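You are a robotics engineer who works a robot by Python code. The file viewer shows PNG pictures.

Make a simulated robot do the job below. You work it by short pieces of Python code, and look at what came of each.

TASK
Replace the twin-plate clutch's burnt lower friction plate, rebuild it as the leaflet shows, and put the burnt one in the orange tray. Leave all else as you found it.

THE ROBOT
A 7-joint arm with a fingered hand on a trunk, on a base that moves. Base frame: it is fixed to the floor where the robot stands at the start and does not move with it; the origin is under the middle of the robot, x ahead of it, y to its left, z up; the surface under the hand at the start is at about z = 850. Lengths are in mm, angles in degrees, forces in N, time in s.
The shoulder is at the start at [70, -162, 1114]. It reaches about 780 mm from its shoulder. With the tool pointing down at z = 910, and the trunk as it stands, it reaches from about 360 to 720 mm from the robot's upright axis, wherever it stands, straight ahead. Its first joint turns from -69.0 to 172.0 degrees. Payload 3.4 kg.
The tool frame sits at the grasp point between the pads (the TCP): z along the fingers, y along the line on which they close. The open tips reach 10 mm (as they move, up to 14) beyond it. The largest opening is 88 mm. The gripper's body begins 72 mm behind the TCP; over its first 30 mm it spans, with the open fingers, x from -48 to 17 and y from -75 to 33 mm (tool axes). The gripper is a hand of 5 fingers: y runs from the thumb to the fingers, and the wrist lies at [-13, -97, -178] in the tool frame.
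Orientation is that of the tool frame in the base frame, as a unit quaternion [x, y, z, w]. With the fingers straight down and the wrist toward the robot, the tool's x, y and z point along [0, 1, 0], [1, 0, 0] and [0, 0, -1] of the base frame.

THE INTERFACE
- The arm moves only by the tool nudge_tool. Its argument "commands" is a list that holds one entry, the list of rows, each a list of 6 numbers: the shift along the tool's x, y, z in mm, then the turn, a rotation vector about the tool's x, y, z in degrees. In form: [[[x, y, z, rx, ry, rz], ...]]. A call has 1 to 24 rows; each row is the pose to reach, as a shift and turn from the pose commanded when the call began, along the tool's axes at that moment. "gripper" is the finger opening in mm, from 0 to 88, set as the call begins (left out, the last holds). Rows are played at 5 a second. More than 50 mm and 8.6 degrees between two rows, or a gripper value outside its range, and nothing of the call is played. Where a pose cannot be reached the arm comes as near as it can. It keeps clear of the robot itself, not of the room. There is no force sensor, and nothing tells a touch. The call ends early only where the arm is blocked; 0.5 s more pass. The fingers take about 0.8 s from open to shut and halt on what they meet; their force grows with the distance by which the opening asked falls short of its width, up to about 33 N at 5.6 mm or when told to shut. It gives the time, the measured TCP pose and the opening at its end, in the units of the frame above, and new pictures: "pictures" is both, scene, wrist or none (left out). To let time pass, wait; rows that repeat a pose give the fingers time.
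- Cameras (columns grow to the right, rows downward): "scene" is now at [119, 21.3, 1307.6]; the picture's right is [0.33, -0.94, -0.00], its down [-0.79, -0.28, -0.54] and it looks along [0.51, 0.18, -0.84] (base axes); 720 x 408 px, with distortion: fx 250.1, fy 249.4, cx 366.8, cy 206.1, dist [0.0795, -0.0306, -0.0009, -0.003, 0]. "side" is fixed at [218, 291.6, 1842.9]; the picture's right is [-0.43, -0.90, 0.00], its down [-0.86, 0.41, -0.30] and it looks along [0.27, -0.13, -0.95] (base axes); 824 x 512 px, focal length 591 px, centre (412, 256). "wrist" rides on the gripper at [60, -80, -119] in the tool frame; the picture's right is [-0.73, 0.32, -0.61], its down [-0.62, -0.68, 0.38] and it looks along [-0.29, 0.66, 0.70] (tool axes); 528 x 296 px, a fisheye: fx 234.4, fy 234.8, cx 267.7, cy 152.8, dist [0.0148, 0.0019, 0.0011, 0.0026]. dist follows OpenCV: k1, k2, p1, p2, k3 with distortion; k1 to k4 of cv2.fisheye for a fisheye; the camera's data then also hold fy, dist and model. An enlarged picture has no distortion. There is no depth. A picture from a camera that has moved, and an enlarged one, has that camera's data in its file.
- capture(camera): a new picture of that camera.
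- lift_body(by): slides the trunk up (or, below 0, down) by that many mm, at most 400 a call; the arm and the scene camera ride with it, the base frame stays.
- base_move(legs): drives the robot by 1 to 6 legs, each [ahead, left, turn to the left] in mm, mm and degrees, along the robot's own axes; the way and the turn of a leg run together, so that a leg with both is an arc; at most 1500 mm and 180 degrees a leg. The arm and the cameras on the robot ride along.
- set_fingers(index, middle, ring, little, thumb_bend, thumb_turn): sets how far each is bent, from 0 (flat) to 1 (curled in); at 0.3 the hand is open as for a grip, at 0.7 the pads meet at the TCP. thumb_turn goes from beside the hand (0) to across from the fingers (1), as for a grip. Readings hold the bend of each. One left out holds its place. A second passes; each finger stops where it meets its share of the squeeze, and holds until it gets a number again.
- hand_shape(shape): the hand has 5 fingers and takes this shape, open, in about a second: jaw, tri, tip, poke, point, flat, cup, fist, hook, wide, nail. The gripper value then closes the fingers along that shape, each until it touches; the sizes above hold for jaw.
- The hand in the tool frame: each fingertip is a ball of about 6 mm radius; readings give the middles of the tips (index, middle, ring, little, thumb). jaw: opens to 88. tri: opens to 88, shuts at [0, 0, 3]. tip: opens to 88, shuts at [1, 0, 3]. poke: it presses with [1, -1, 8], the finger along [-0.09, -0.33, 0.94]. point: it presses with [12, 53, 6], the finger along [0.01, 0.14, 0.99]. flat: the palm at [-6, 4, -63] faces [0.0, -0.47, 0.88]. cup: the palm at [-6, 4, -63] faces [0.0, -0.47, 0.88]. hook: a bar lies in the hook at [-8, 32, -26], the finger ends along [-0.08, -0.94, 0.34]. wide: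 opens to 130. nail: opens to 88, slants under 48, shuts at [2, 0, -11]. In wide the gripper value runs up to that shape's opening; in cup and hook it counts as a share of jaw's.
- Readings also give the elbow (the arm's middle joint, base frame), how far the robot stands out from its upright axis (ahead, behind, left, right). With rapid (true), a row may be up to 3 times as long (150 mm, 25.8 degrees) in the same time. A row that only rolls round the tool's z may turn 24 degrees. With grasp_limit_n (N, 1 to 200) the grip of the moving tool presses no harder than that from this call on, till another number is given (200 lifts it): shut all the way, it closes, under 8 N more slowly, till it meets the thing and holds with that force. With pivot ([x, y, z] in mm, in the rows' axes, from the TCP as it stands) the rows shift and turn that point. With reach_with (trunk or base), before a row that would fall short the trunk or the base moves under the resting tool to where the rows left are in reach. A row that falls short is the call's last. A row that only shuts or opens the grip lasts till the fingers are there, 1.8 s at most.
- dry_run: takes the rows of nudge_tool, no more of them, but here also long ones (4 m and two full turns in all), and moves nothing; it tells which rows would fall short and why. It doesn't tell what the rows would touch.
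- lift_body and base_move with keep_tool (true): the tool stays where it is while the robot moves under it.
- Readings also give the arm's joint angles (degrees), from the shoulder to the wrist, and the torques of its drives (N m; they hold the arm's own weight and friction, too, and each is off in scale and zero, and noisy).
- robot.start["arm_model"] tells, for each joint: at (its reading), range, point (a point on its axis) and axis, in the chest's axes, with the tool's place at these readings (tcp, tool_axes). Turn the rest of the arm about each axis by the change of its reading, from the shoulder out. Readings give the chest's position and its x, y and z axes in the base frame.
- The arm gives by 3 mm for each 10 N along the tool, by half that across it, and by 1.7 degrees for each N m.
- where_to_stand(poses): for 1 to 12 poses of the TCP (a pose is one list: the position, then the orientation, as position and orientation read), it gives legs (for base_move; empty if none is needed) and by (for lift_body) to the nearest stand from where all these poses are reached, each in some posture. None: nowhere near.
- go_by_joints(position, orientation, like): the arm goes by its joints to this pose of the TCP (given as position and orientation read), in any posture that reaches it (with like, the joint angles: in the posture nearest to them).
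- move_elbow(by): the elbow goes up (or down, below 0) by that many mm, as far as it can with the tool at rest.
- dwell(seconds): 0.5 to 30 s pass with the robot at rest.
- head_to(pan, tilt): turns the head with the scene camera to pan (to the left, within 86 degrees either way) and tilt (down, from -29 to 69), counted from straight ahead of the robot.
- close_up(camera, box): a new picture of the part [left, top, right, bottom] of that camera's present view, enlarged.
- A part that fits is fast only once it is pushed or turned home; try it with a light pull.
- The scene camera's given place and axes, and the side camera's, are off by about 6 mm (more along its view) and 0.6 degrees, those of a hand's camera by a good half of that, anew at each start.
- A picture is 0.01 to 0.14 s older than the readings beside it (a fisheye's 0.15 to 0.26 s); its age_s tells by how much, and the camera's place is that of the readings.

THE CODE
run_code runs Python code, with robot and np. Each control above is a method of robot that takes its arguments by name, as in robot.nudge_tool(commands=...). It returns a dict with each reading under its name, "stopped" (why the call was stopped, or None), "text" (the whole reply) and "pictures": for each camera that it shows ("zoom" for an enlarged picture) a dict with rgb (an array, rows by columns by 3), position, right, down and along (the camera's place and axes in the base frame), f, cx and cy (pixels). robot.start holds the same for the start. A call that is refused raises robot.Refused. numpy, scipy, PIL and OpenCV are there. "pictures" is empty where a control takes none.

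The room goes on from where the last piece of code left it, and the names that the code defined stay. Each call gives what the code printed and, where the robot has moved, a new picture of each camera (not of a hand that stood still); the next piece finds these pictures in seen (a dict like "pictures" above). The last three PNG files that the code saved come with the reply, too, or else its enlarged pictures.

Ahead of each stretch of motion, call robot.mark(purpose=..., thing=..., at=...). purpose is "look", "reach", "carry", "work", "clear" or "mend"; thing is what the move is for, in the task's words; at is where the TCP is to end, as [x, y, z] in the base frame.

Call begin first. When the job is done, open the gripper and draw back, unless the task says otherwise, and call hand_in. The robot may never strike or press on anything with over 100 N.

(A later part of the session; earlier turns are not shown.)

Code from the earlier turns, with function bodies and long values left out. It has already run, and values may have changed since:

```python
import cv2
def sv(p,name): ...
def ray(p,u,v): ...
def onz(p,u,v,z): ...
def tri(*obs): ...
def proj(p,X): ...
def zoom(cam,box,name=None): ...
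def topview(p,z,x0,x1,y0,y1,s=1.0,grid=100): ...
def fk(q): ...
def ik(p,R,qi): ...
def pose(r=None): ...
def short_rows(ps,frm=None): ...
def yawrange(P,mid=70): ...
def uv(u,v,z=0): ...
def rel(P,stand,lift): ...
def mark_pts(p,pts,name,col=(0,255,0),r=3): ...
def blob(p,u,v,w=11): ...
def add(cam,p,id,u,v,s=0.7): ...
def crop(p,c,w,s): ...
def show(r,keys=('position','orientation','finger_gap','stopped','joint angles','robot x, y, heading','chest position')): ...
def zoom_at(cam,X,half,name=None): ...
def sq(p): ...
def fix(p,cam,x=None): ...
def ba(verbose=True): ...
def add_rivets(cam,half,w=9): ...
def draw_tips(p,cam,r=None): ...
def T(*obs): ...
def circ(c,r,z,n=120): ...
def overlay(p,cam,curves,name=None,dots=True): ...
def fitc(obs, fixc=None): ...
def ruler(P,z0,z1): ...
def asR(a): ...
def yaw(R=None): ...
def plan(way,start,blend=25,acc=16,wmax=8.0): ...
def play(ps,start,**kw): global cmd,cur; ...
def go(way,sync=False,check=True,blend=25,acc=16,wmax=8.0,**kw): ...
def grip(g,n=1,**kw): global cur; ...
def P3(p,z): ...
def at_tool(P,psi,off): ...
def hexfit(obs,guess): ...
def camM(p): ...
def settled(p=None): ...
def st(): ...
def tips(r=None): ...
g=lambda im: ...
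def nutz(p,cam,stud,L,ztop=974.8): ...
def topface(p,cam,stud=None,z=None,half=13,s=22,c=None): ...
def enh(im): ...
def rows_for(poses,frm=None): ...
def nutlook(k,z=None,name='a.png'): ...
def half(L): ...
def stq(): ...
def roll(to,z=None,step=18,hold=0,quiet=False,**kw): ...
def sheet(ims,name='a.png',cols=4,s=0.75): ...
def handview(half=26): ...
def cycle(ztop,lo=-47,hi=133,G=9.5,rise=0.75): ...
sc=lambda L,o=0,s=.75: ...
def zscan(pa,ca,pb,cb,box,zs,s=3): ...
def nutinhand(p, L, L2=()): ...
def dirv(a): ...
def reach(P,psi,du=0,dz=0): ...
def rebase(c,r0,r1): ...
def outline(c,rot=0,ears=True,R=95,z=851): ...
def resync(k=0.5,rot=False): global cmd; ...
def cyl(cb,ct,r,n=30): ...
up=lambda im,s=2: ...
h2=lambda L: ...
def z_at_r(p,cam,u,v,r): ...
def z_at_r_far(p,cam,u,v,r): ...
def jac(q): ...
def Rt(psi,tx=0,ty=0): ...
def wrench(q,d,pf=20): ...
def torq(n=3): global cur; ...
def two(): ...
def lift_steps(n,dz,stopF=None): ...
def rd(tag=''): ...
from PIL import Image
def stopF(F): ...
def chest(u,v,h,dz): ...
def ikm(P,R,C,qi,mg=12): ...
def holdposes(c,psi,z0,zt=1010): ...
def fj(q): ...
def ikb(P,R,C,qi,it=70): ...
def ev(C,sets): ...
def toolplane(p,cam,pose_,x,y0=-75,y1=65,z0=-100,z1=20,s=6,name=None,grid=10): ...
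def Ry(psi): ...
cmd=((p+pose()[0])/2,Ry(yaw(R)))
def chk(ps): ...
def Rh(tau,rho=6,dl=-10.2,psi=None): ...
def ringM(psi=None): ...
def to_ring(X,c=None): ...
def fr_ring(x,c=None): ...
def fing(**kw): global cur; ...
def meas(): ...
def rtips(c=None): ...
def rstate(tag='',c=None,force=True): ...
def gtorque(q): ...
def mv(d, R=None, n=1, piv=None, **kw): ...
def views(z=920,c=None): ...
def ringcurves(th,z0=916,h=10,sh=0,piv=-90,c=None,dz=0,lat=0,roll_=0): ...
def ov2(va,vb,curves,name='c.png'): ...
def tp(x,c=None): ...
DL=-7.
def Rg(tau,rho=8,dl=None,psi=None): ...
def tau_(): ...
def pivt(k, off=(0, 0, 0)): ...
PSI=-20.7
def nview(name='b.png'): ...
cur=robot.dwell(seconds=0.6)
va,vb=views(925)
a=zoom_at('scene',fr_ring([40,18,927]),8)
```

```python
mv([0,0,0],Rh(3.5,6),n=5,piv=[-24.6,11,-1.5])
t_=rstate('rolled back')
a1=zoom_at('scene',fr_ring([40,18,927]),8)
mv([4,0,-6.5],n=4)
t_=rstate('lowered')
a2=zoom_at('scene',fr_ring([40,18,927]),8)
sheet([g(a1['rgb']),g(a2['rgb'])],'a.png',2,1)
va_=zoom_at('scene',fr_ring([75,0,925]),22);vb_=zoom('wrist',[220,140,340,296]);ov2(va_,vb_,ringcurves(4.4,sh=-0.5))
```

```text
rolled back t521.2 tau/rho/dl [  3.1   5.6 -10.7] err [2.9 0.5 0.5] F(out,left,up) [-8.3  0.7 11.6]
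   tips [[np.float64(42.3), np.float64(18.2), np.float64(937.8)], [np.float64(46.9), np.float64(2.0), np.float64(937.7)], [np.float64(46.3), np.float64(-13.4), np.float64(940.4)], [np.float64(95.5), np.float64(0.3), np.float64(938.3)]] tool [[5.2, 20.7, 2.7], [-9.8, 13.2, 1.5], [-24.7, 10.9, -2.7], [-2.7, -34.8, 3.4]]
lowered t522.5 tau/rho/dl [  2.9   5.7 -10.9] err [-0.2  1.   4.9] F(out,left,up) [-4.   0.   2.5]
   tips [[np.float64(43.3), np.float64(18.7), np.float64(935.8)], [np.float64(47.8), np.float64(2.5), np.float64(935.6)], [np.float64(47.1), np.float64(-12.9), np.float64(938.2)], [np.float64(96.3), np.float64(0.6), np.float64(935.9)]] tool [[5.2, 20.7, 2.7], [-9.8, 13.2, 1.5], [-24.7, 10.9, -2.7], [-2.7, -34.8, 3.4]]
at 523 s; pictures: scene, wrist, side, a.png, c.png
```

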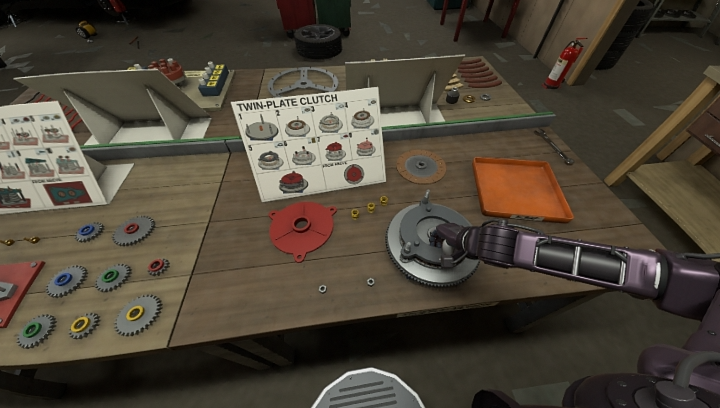

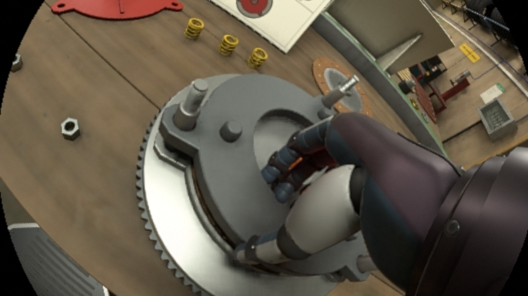

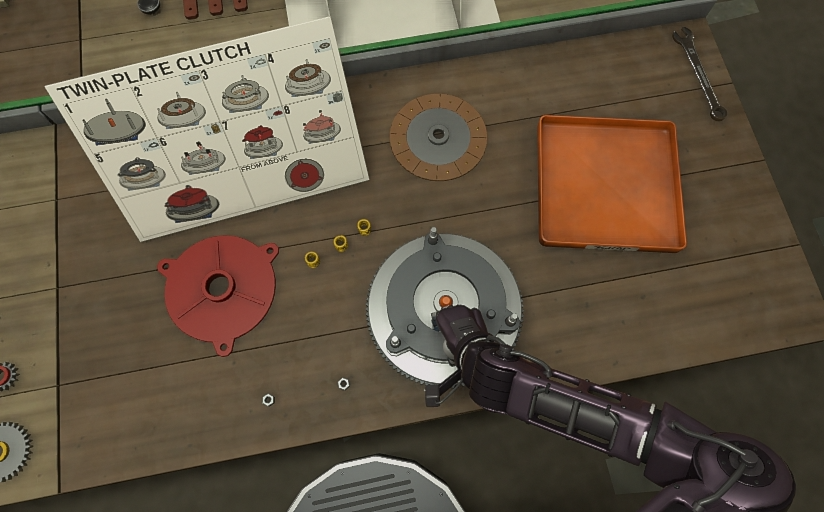

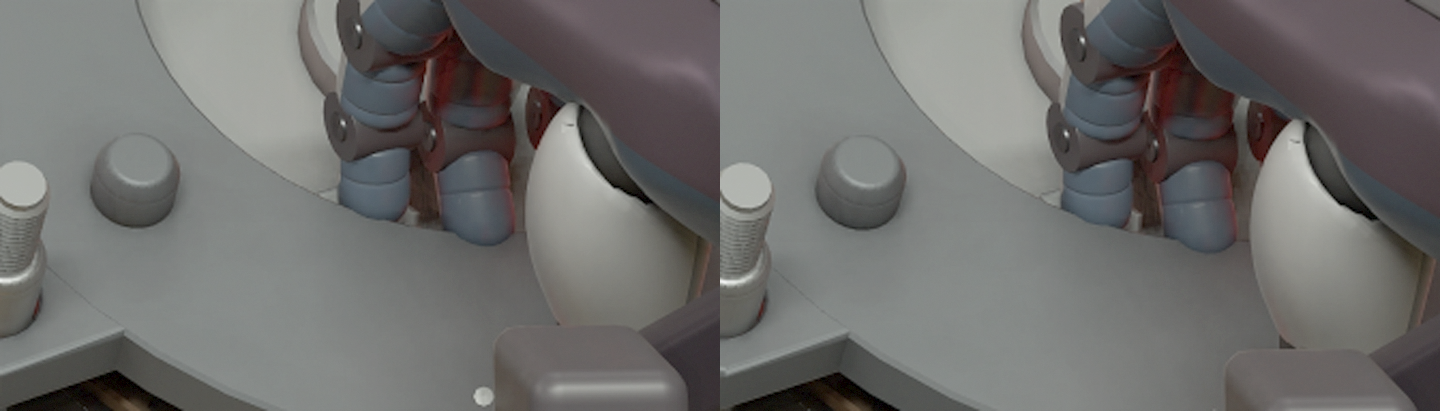

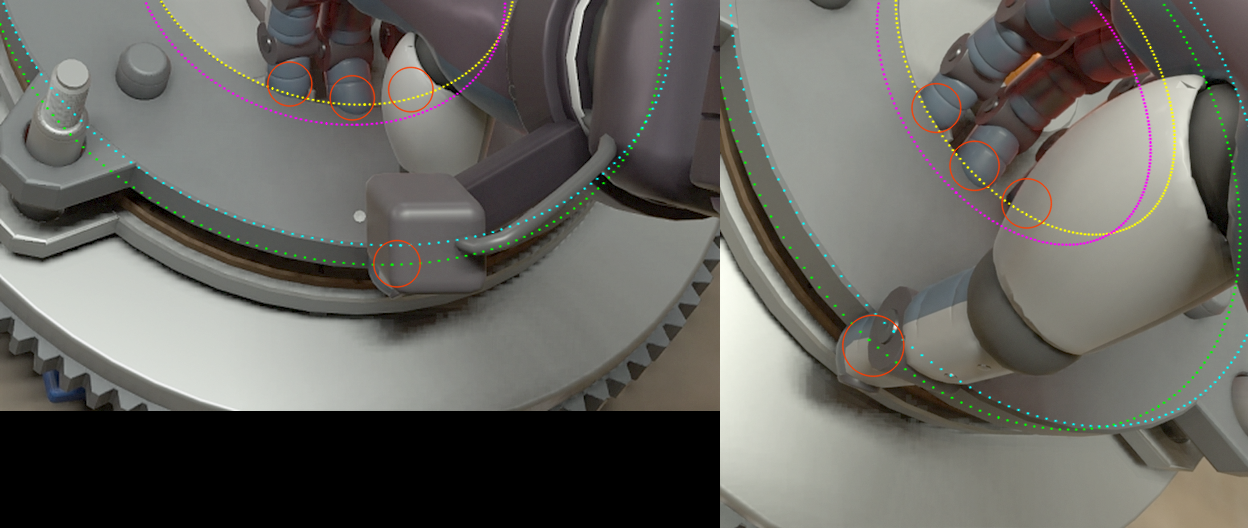

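```python
robot.mark(purpose='clear',thing='pressure ring (now propped on the nut)',at=[float(x) for x in cmd[0]+[0,0,15]])
mv([0,0,1.5],n=1)
fing(middle=0.56,ring=0.56,thumb_bend=0.27)
t_=rstate('open')
va,vb=views(925);ov2(va,vb,ringcurves(4.3,sh=-0.5))
```

```text
524.2 bend [0.56, 0.56, 0.56, 1.0, 0.35, 0.97] tips [[4.5, 21.3, 3.7], [-8.9, 21.2, 3.0], [-24.3, 21.4, -0.2], [-0.2, -52.1, 1.4]] None
open t524.2 tau/rho/dl [  3.1   5.8 -10.3] err [-0.8  1.1  0.3] F(out,left,up) [ 1.5 -0.3  0.7]
   tips [[np.float64(42.0), np.float64(18.1), np.float64(931.5)], [np.float64(39.7), np.float64(4.9), np.float64(930.8)], [np.float64(36.7), np.float64(-10.5), np.float64(932.3)], [np.float64(113.2), np.float64(0.2), np.float64(935.9)]] tool [[4.5, 21.3, 3.7], [-8.9, 21.2, 3.0], [-24.3, 21.4, -0.2], [-0.2, -52.1, 1.4]]
at 524 s; pictures: scene, wrist, side, a.png, b.png, c.png
```

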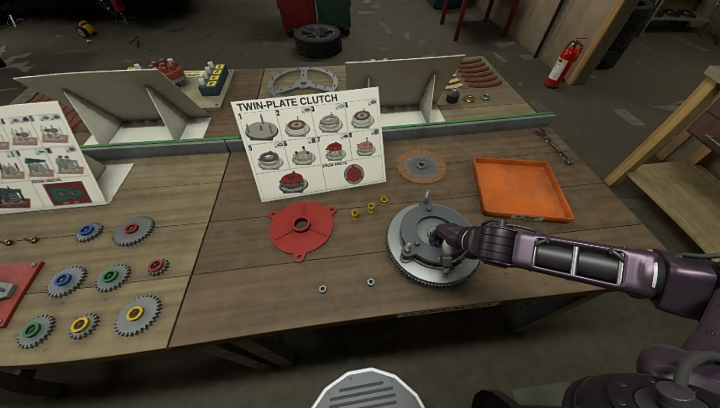

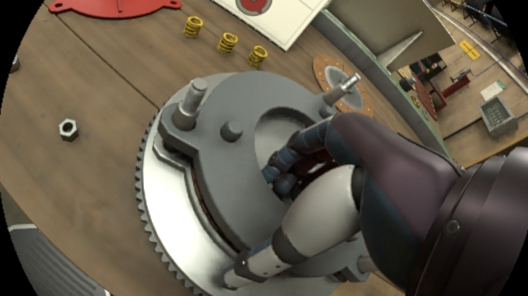

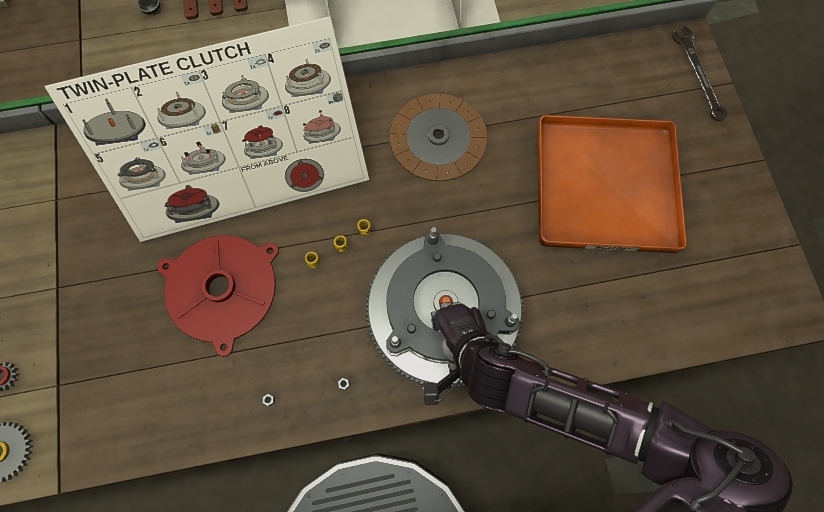

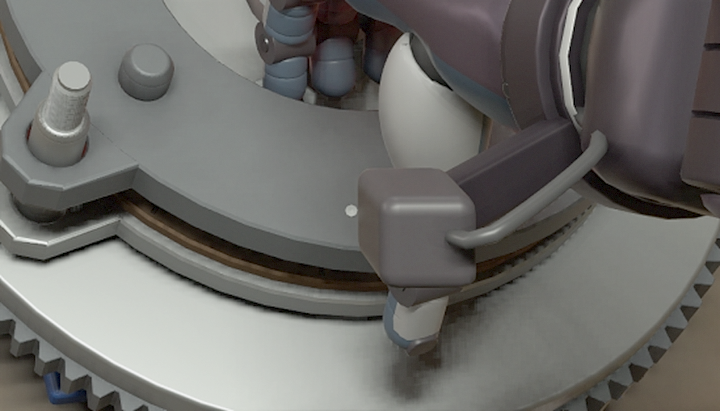

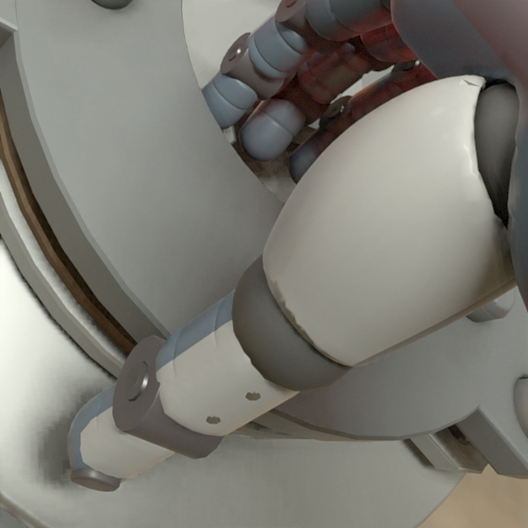

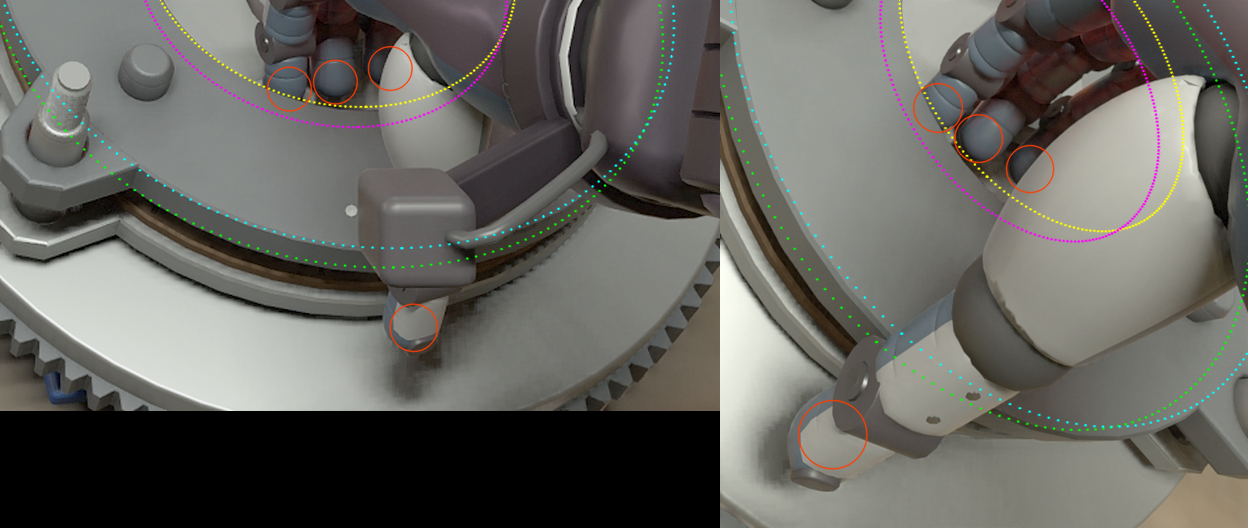

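```python
PSIp=PSI;NUTW=fr_ring([43.5,18.5,926.5])
up_=cmd[0]+[0,0,16]+2*dirv(PSI)
PSI=2.3;print('nut in grip frame',to_ring(NUTW))
Rp=Rg(24,8);Pm=fr_ring([43.5,-1.5,920.8])-Rp@np.array([-9.3,7,2.5])
for nm,x in(('tcp',[0,0,0]),('index',[5,10.8,3.7]),('ring',[-23,7.3,-.7]),('thumb open',[0,-60,-1])): print(nm,to_ring(Pm+Rp@np.array(x)))
robot.mark(purpose='reach',thing='pressure ring (fingers under its inner edge)',at=[float(x) for x in Pm+7*ringM()[:,0]])
go([(up_,cmd[1],12,8),(Pm+[0,0,27],Rp,15)])
fing(index=0.655,middle=0.69,ring=0.685,thumb_bend=0.17)
t_=rstate('hover',force=False);print(cur['bend'])
def ringc(th,dirpsi,**k):
    global PSI
    s=PSI;PSI=dirpsi;c_=ringcurves(th,**k);PSI=s;return c_
va,vb=views(930);ov2(va,vb,ringc(4.3,-35,sh=-0.5))
```

```text
nut in grip frame [ 32.81  34.03 926.5 ]
tcp [ 49.4    6.45 927.41]
index [ 41.3   13.18 920.75]
ring [ 41.18 -15.37 921.17]
thumb open [103.82  -0.93 951.61]
t 525.8 tcp [345.36 153.99 954.36] yaw 9.7 tilt [-23.31   7.  ] err [ 0.84 -0.2  -0.05] (end [0.78 0.61 0.09] ) gap 59.0 q [58.7, 66.8, -81.0, 104.1, 78.2, -57.8, 18.6] tq [8.89, 3.33, 5.55, 0.46, 0.15, 0.12, -0.05]
526.7 bend [0.65, 0.69, 0.68, 1.0, 0.09, 0.98] tips [[4.9, 11.6, 3.6], [-9.1, 7.0, 3.5], [-23.4, 9.3, 0.9], [-0.2, -58.8, -1.9]] None
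hover t526.7 tau/rho/dl [23.9  7.8 -6.7] err [-1.1  0.4  0.4]
   tips [[np.float64(39.3), np.float64(13.5), np.float64(947.8)], [np.float64(42.8), np.float64(-0.8), np.float64(947.3)], [np.float64(38.9), np.float64(-15.0), np.float64(946.4)], [np.float64(101.3), np.float64(-0.4), np.float64(979.2)]] tool [[4.9, 11.6, 3.6], [-9.1, 7.0, 3.5], [-23.4, 9.3, 0.9], [-0.2, -58.8, -1.9]]
[0.65, 0.69, 0.68, 1.0, 0.09, 0.98]
at 527 s; pictures: scene, wrist, side, a.png, b.png, c.png
```

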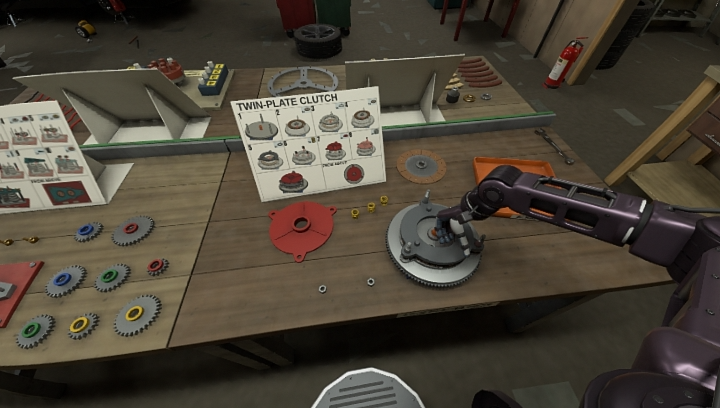

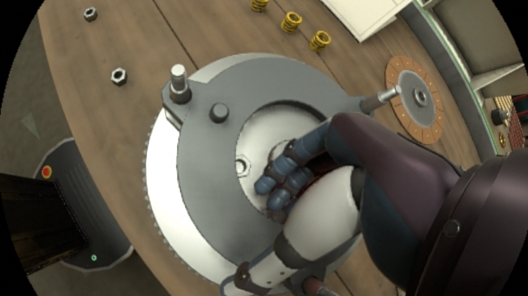

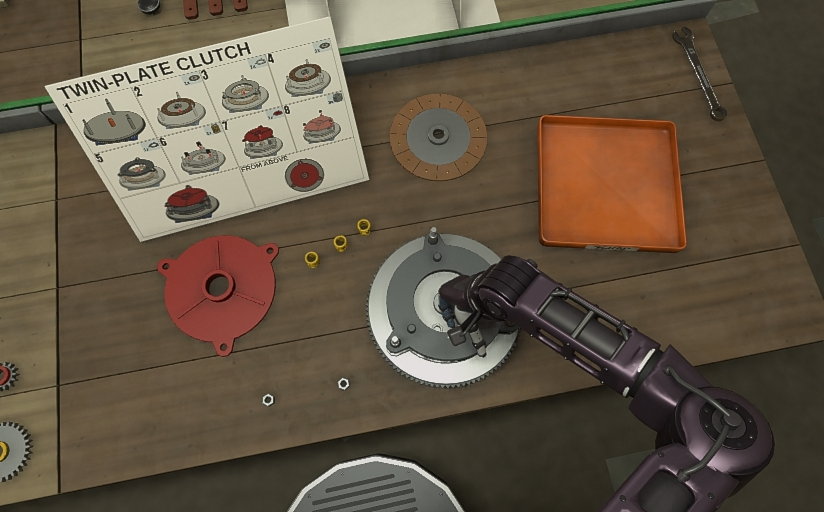

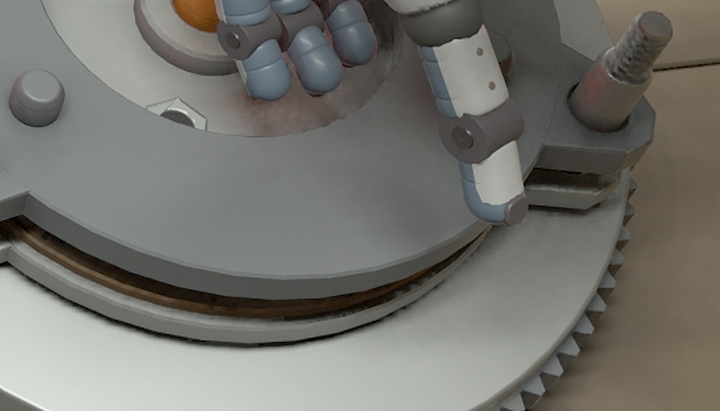

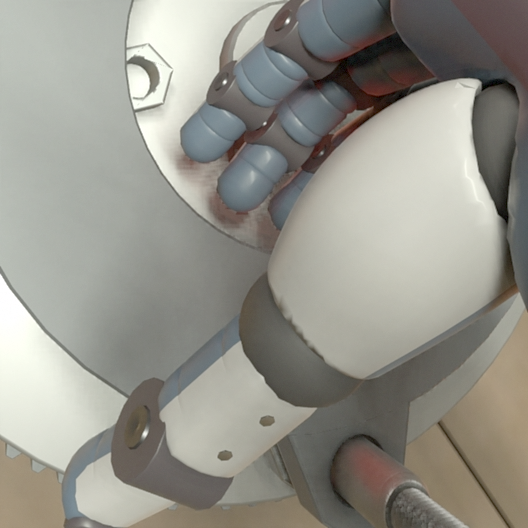

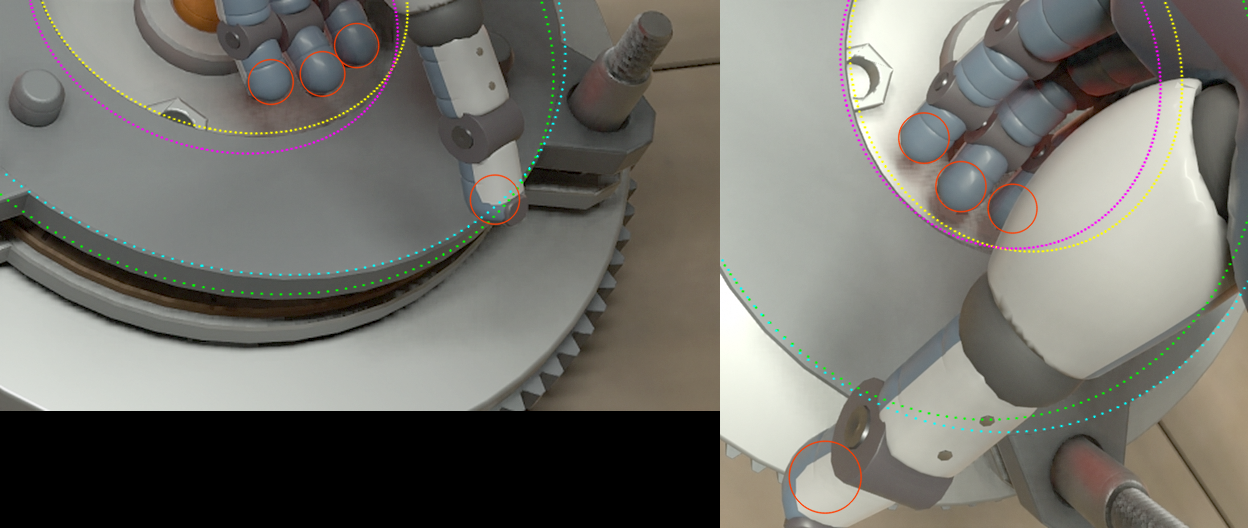

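```python
t_=rtips();mv([44.3-t_[1,0],-1.5-t_[1,1],926-t_[:3,2].mean()],n=4)
t_=rstate('near',force=False)
mv([45-t_[1,0],(-1.5-t_[1,1])*.6,921-t_[:3,2].mean()],n=2)
t_=rstate('down',force=False);TB=torq(3);E0=(meas()[0]-cmd[0])@ringM()
mv([51.5-t_[1,0],0,0],n=3)
t_=rstate('under')
def views(z=920,c=None):
    a=zoom_at('scene',fr_ring([75,0,z],c),22);b=zoom('wrist',[200,140,340,296])
    Image.fromarray(g(a['rgb'])).save('a.png');Image.fromarray(g(b['rgb'])).save('b.png');return a,b
va,vb=views(935);ov2(va,vb,ringc(4.2,-35,sh=0))
```

```text
near t528.0 tau/rho/dl [23.8  7.8 -6.6] err [-2.7  0.6  0.6]
   tips [[np.float64(39.3), np.float64(13.0), np.float64(926.9)], [np.float64(42.7), np.float64(-1.3), np.float64(926.4)], [np.float64(38.8), np.float64(-15.5), np.float64(925.5)], [np.float64(101.2), np.float64(-0.8), np.float64(958.3)]] tool [[4.9, 11.6, 3.6], [-9.1, 7.0, 3.5], [-23.4, 9.3, 0.9], [-0.2, -58.8, -1.9]]
down t528.8 tau/rho/dl [23.9  7.8 -6.7] err [-1.8 -0.3  0.5]
   tips [[np.float64(42.5), np.float64(12.0), np.float64(921.5)], [np.float64(45.9), np.float64(-2.3), np.float64(921.0)], [np.float64(42.0), np.float64(-16.5), np.float64(920.0)], [np.float64(104.4), np.float64(-1.9), np.float64(952.9)]] tool [[4.9, 11.6, 3.6], [-9.1, 7.0, 3.5], [-23.4, 9.3, 0.9], [-0.2, -58.8, -1.9]]
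under t530.9 tau/rho/dl [23.9  7.8 -6.7] err [-2.   0.2 -1. ] F(out,left,up) [1.4 0.1 0.6]
   tips [[np.float64(47.9), np.float64(12.4), np.float64(920.0)], [np.float64(49.7), np.float64(-1.8), np.float64(919.9)], [np.float64(46.8), np.float64(-16.5), np.float64(919.4)], [np.float64(109.8), np.float64(-1.5), np.float64(951.5)]] tool [[4.9, 11.6, 3.6], [-9.0, 8.3, 2.5], [-23.7, 9.5, -0.2], [-0.2, -58.8, -1.9]]
at 531 s; pictures: scene, wrist, side, a.png, b.png, c.png
```

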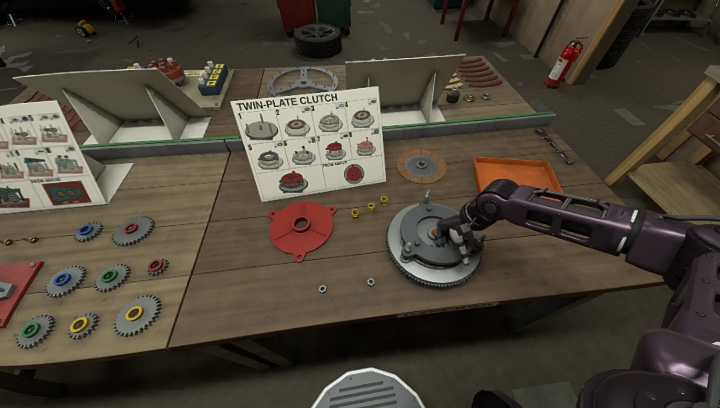

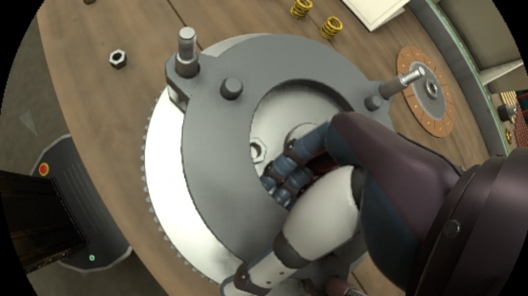

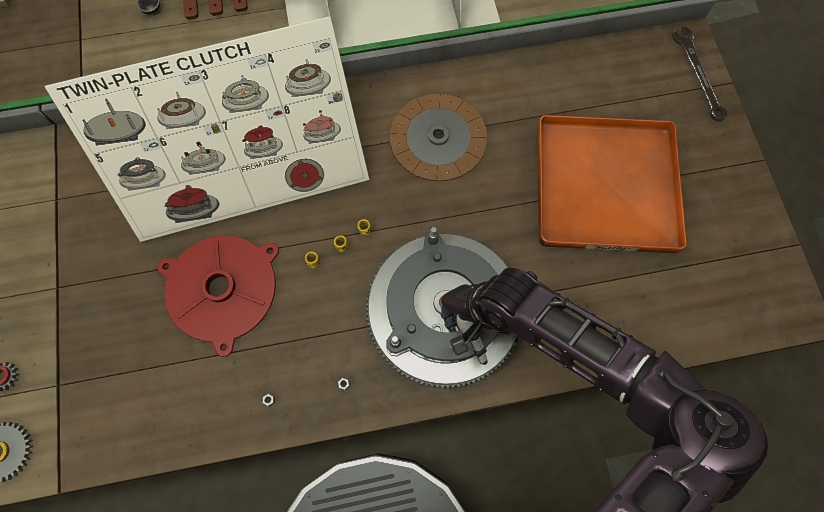

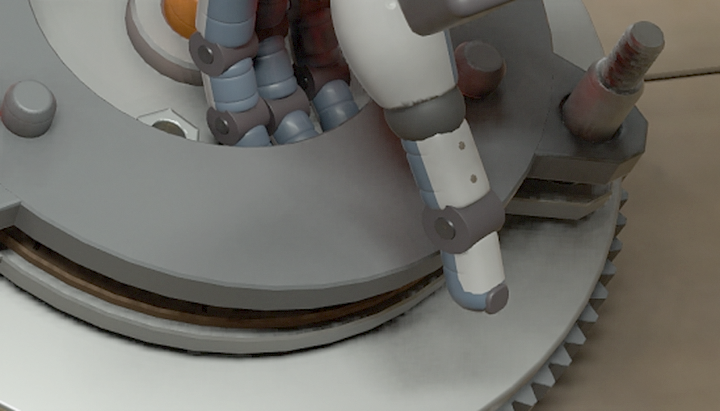

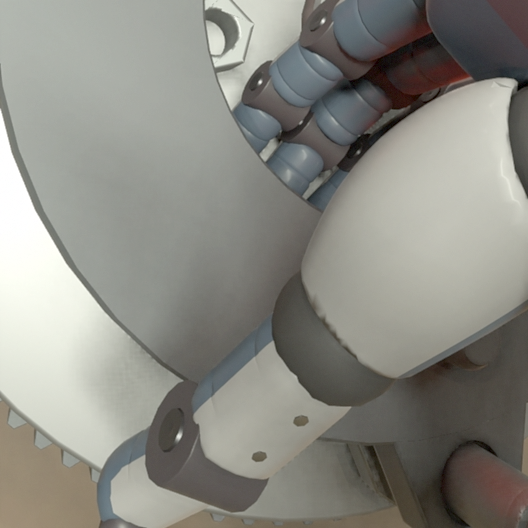

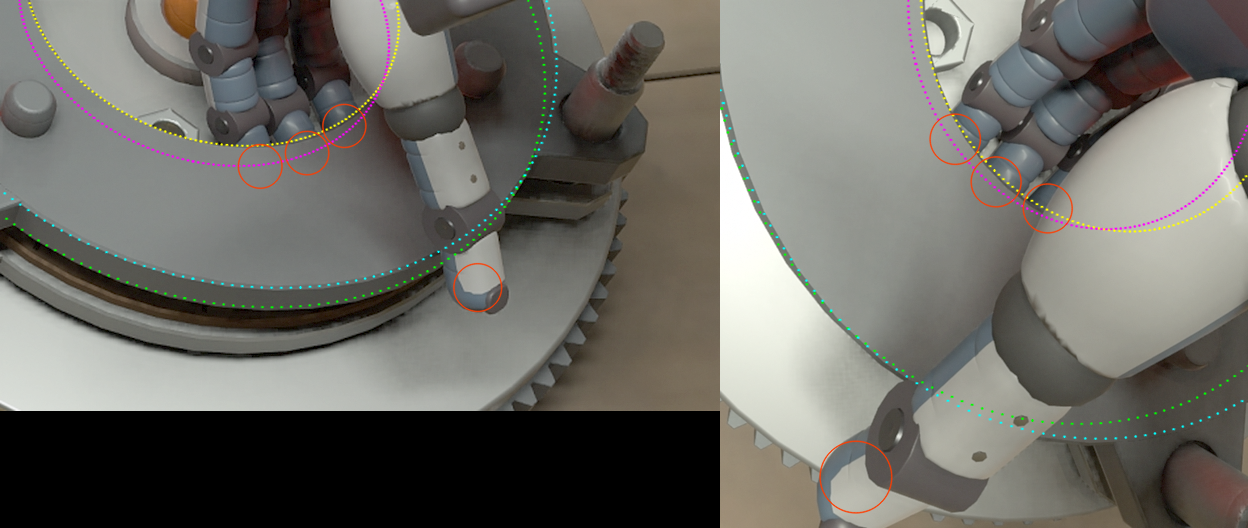

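```python
print(cur['text'])
rstate('now')
va,vb=views(925)
sc=robot.capture(camera='scene')['pictures']['scene']
Image.fromarray(sc['rgb']).save('c.png')
print(PSI,DL,tau_(),cmd[0],to_ring(cmd[0]))
```

```text
time: 530.9
position: [336.4, 153.8, 925.9]
orientation: [0.644, 0.733, -0.092, -0.197]
finger_gap: 56.0
shape: fingers
bend: [0.65, 0.68, 0.68, 1.0, 0.09, 0.98]
fingertips: [[4.9, 11.6, 3.6], [-9.0, 8.3, 2.5], [-23.7, 9.5, -0.2], [-30.3, -7.9, -56.0], [-0.2, -58.8, -1.9]]
joint angles: [55.2, 66.4, -81.9, 102.6, 75.9, -53.8, 18.2]
joint torques: [7.8, 4.43, 5.22, 0.93, 0.24, -0.03, -0.04]
elbow: [92.6, 29.8, 1222.7]
joints allow a turn about the tool's z of: [110.0, -70.0]
trunk travel left (down, up): [-793.0, 147.0]
robot x, y, heading: [5.0, 495.3, -13.9]
stands out: [472.0, 261.0, 261.0, 502.0]
chest position: [3.7, 494.4, 1304.3]
chest axes: [[0.9715, -0.2372, -0.0008], [0.2372, 0.9715, 0.002], [0.0003, -0.0022, 1.0]]
head pan, tilt: [-7.9, 52.1]
now t530.9 tau/rho/dl [23.9  7.8 -6.7] err [-2.   0.2 -1. ] F(out,left,up) [1.4 0.1 0.6]
   tips [[np.float64(47.9), np.float64(12.4), np.float64(920.0)], [np.float64(49.7), np.float64(-1.8), np.float64(919.9)], [np.float64(46.8), np.float64(-16.5), np.float64(919.4)], [np.float64(109.8), np.float64(-1.5), np.float64(951.5)]] tool [[4.9, 11.6, 3.6], [-9.0, 8.3, 2.5], [-23.7, 9.5, -0.2], [-0.2, -58.8, -1.9]]
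2.3 -7.0 24.000000000000004 [335.16 153.   927.97] [ 58.81   5.63 927.97]
at 531 s; pictures: a.png, b.png, c.png
```

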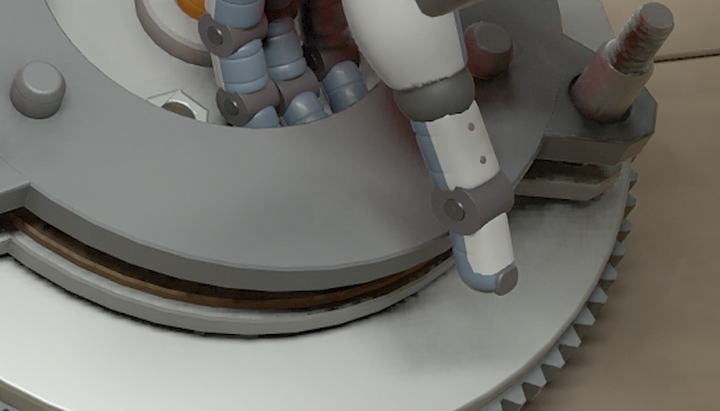

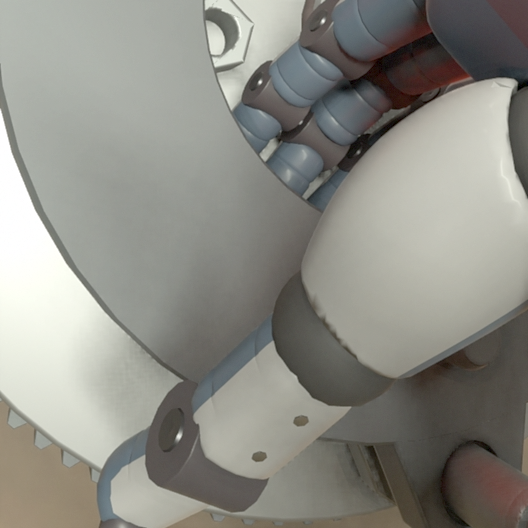

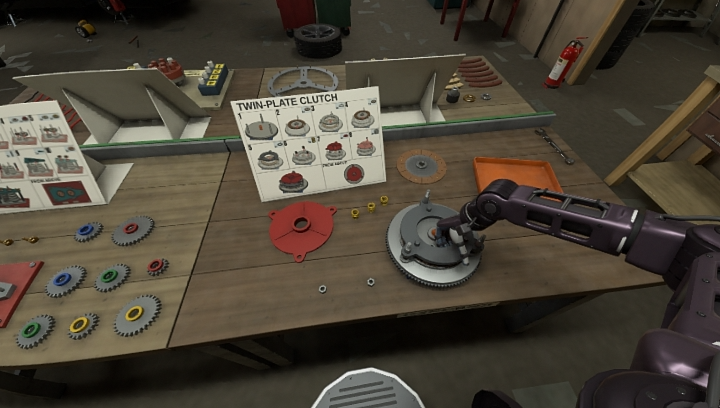

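```python
robot.mark(purpose='reach',thing='pressure ring',at=[float(x) for x in cmd[0]])
fing(index=0.9,middle=0.9,ring=0.9,thumb_bend=0.72)
rstate('closed')
va,vb=views(925)
ov2(va,vb,ringc(4.2,-35))
```

```text
532.3 bend [0.68, 0.7, 0.7, 1.0, 0.33, 1.0] tips [[6.1, 9.2, 4.1], [-4.6, 5.9, 3.7], [-25.1, 7.7, -0.9], [-3.6, -41.8, 2.6]] None
closed t532.3 tau/rho/dl [24.9  7.8 -6.6] err [-2.1  0.9 -2.1] F(out,left,up) [-1.6 -2.1  4.2]
   tips [[np.float64(50.4), np.float64(14.2), np.float64(919.5)], [np.float64(52.7), np.float64(3.2), np.float64(919.4)], [np.float64(48.2), np.float64(-17.4), np.float64(919.3)], [np.float64(95.6), np.float64(-1.4), np.float64(939.8)]] tool [[6.1, 9.2, 4.1], [-4.6, 5.9, 3.7], [-25.1, 7.7, -0.9], [-3.6, -41.8, 2.6]]
at 532 s; pictures: scene, wrist, side, a.png, b.png, c.png
```

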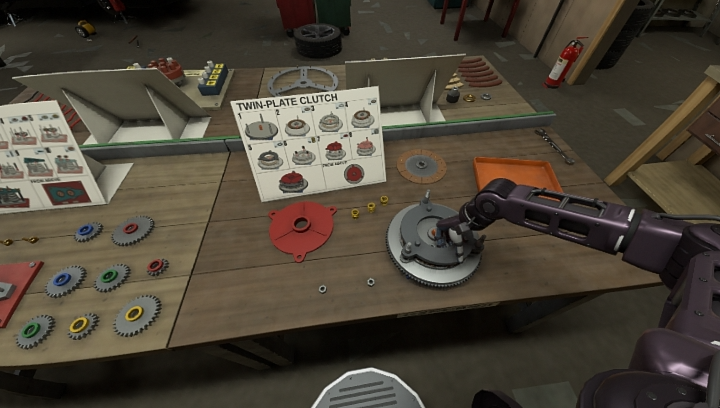

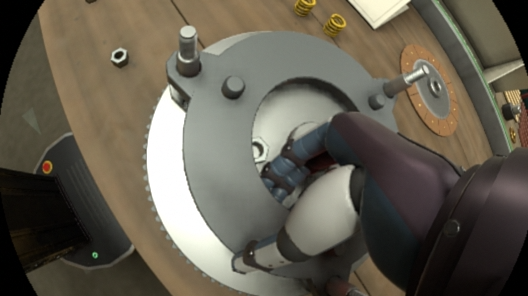

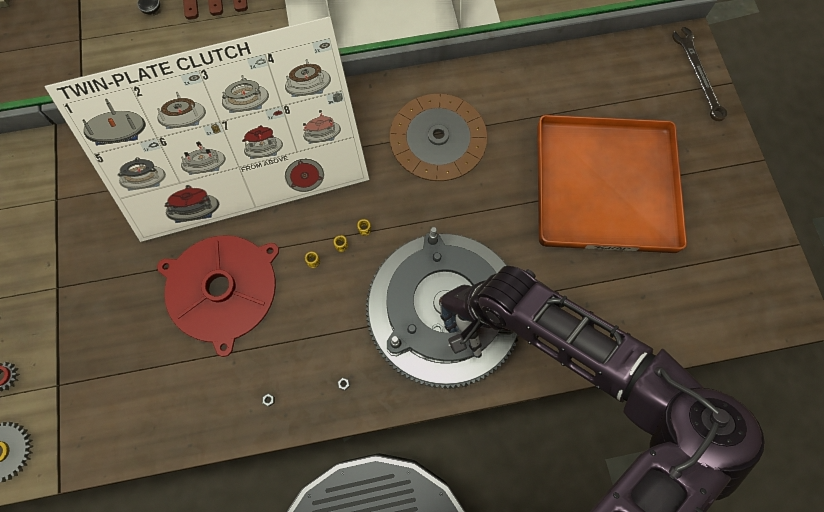

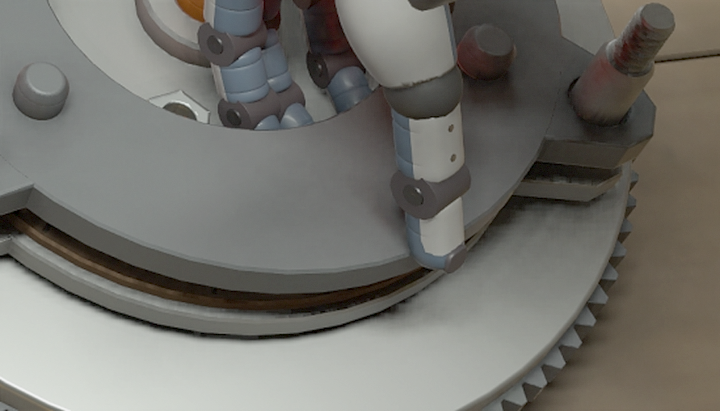

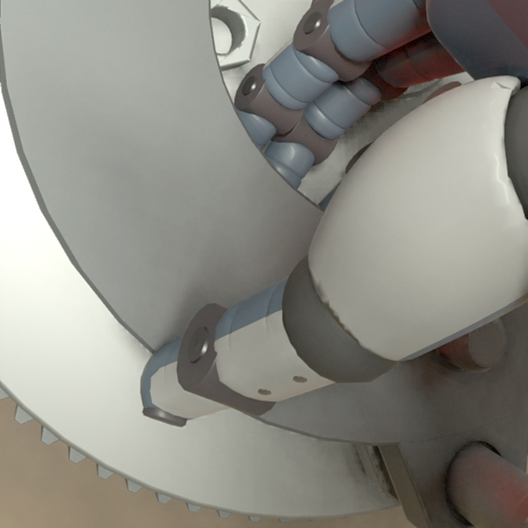

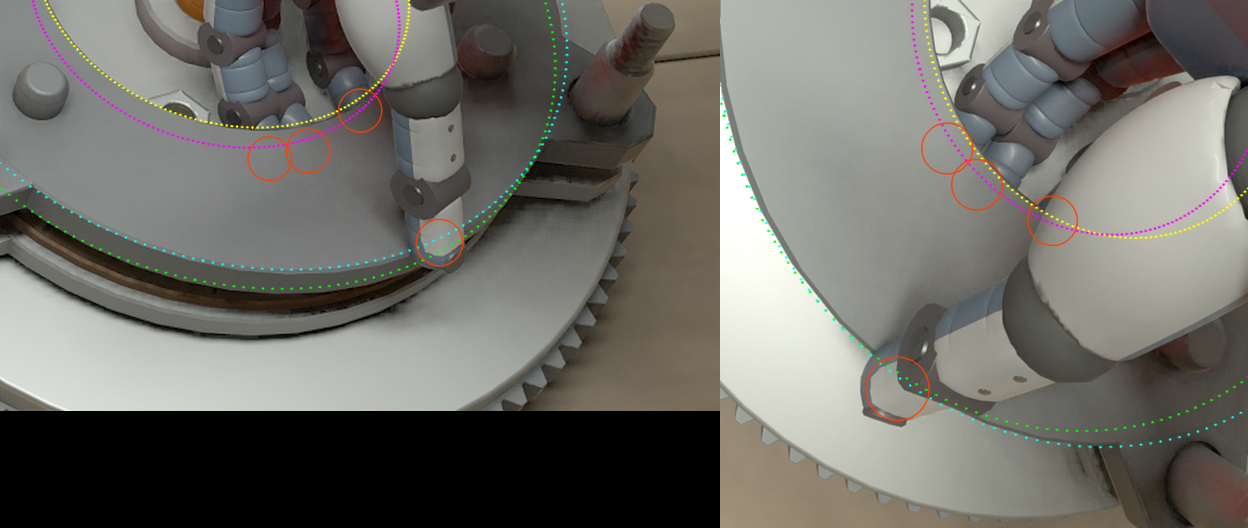

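```python
def wide(z=925,c=None,half=135,name='a.png'):
    a=zoom_at('scene',fr_ring([0,0,z],c),half*250/760)
    Image.fromarray(g(a['rgb'])).save(name);return a
w0=wide()
robot.mark(purpose='carry',thing='pressure ring',at=[float(x) for x in cmd[0]+[0,0,8]])
FP=np.array([-8,7.5,3.])
mv([0,0,3],Rg(19,8),4,FP)
rstate('s1')
w1=wide(name='b.png')
```

```text
s1 t533.5 tau/rho/dl [20.6  7.9 -6.7] err [-1.7  1.3 -2.4] F(out,left,up) [-0.4 -4.5  5.8]
   tips [[np.float64(48.7), np.float64(13.3), np.float64(921.2)], [np.float64(51.5), np.float64(2.2), np.float64(920.6)], [np.float64(47.5), np.float64(-16.9), np.float64(921.2)], [np.float64(96.1), np.float64(-1.2), np.float64(937.9)]] tool [[4.6, 11.4, 4.1], [-6.2, 7.7, 4.1], [-25.2, 9.0, -0.5], [-3.9, -40.2, 3.2]]
at 533 s; pictures: scene, wrist, side, a.png, b.png
```

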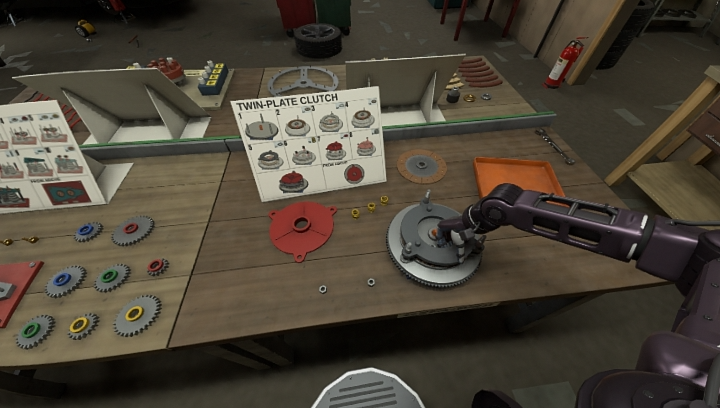

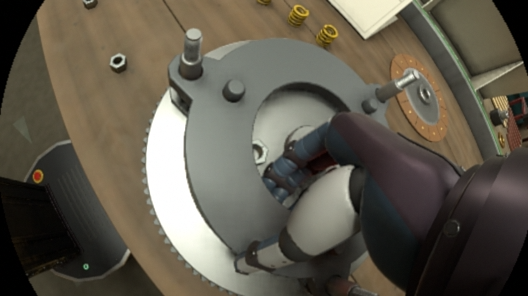

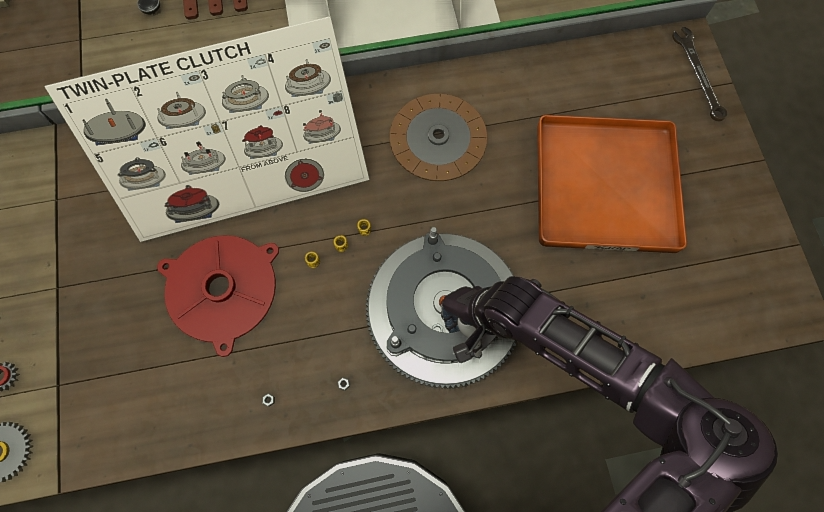

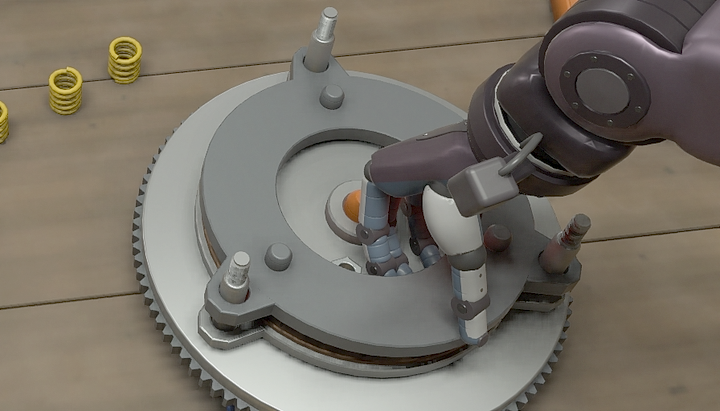

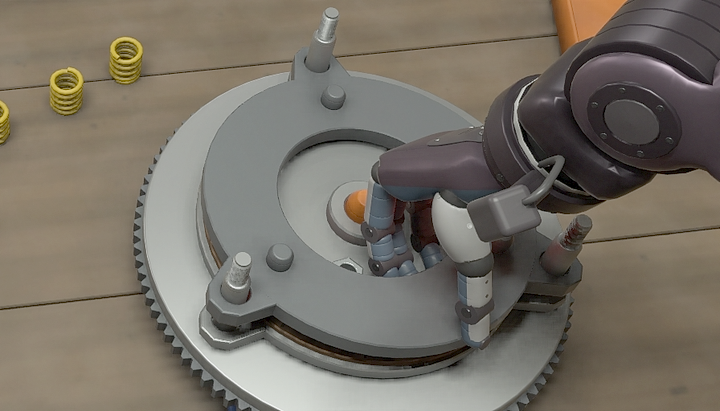

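```python
va0,vb0=va,vb
va,vb=views(925)
def align(a,b,mask=None):
    A=cv2.cvtColor(g(a['rgb']),cv2.COLOR_RGB2GRAY).astype(np.float32);B=cv2.cvtColor(g(b['rgb']),cv2.COLOR_RGB2GRAY).astype(np.float32)
    W=np.eye(2,3,dtype=np.float32)
    _,W=cv2.findTransformECC(B,A,W,cv2.MOTION_EUCLIDEAN,(3,200,1e-6),mask,5)
    Aw=cv2.warpAffine(A,W,A.shape[::-1],flags=cv2.INTER_LINEAR+cv2.WARP_INVERSE_MAP)
    return Aw,B,W
m=np.zeros(va['rgb'].shape[:2],np.uint8);m[345:,:]=255;m[200:,620:]=255
Aw,B,W=align(va0,va,m);print(W)
o1=np.dstack([Aw,B,B]).clip(0,255).astype(np.uint8)
m=np.zeros(w0['rgb'].shape[:2],np.uint8);m[:,:190]=255;m[375:,:]=255;m[:50,:500]=255
Aw,B,W=align(w0,w1,m);print(W)
o2=np.dstack([Aw,B,B]).clip(0,255).astype(np.uint8)
Image.fromarray(cv2.resize(np.vstack([o1,o2]),None,fx=1.6,fy=1.6,interpolation=cv2.INTER_CUBIC)).save('c.png')
```

```text
[[ 1.    0.   -2.69]
 [-0.    1.   -1.27]]
[[ 1.    0.   -1.34]
 [-0.    1.   -0.22]]
at 533 s; pictures: a.png, b.png, c.png
```

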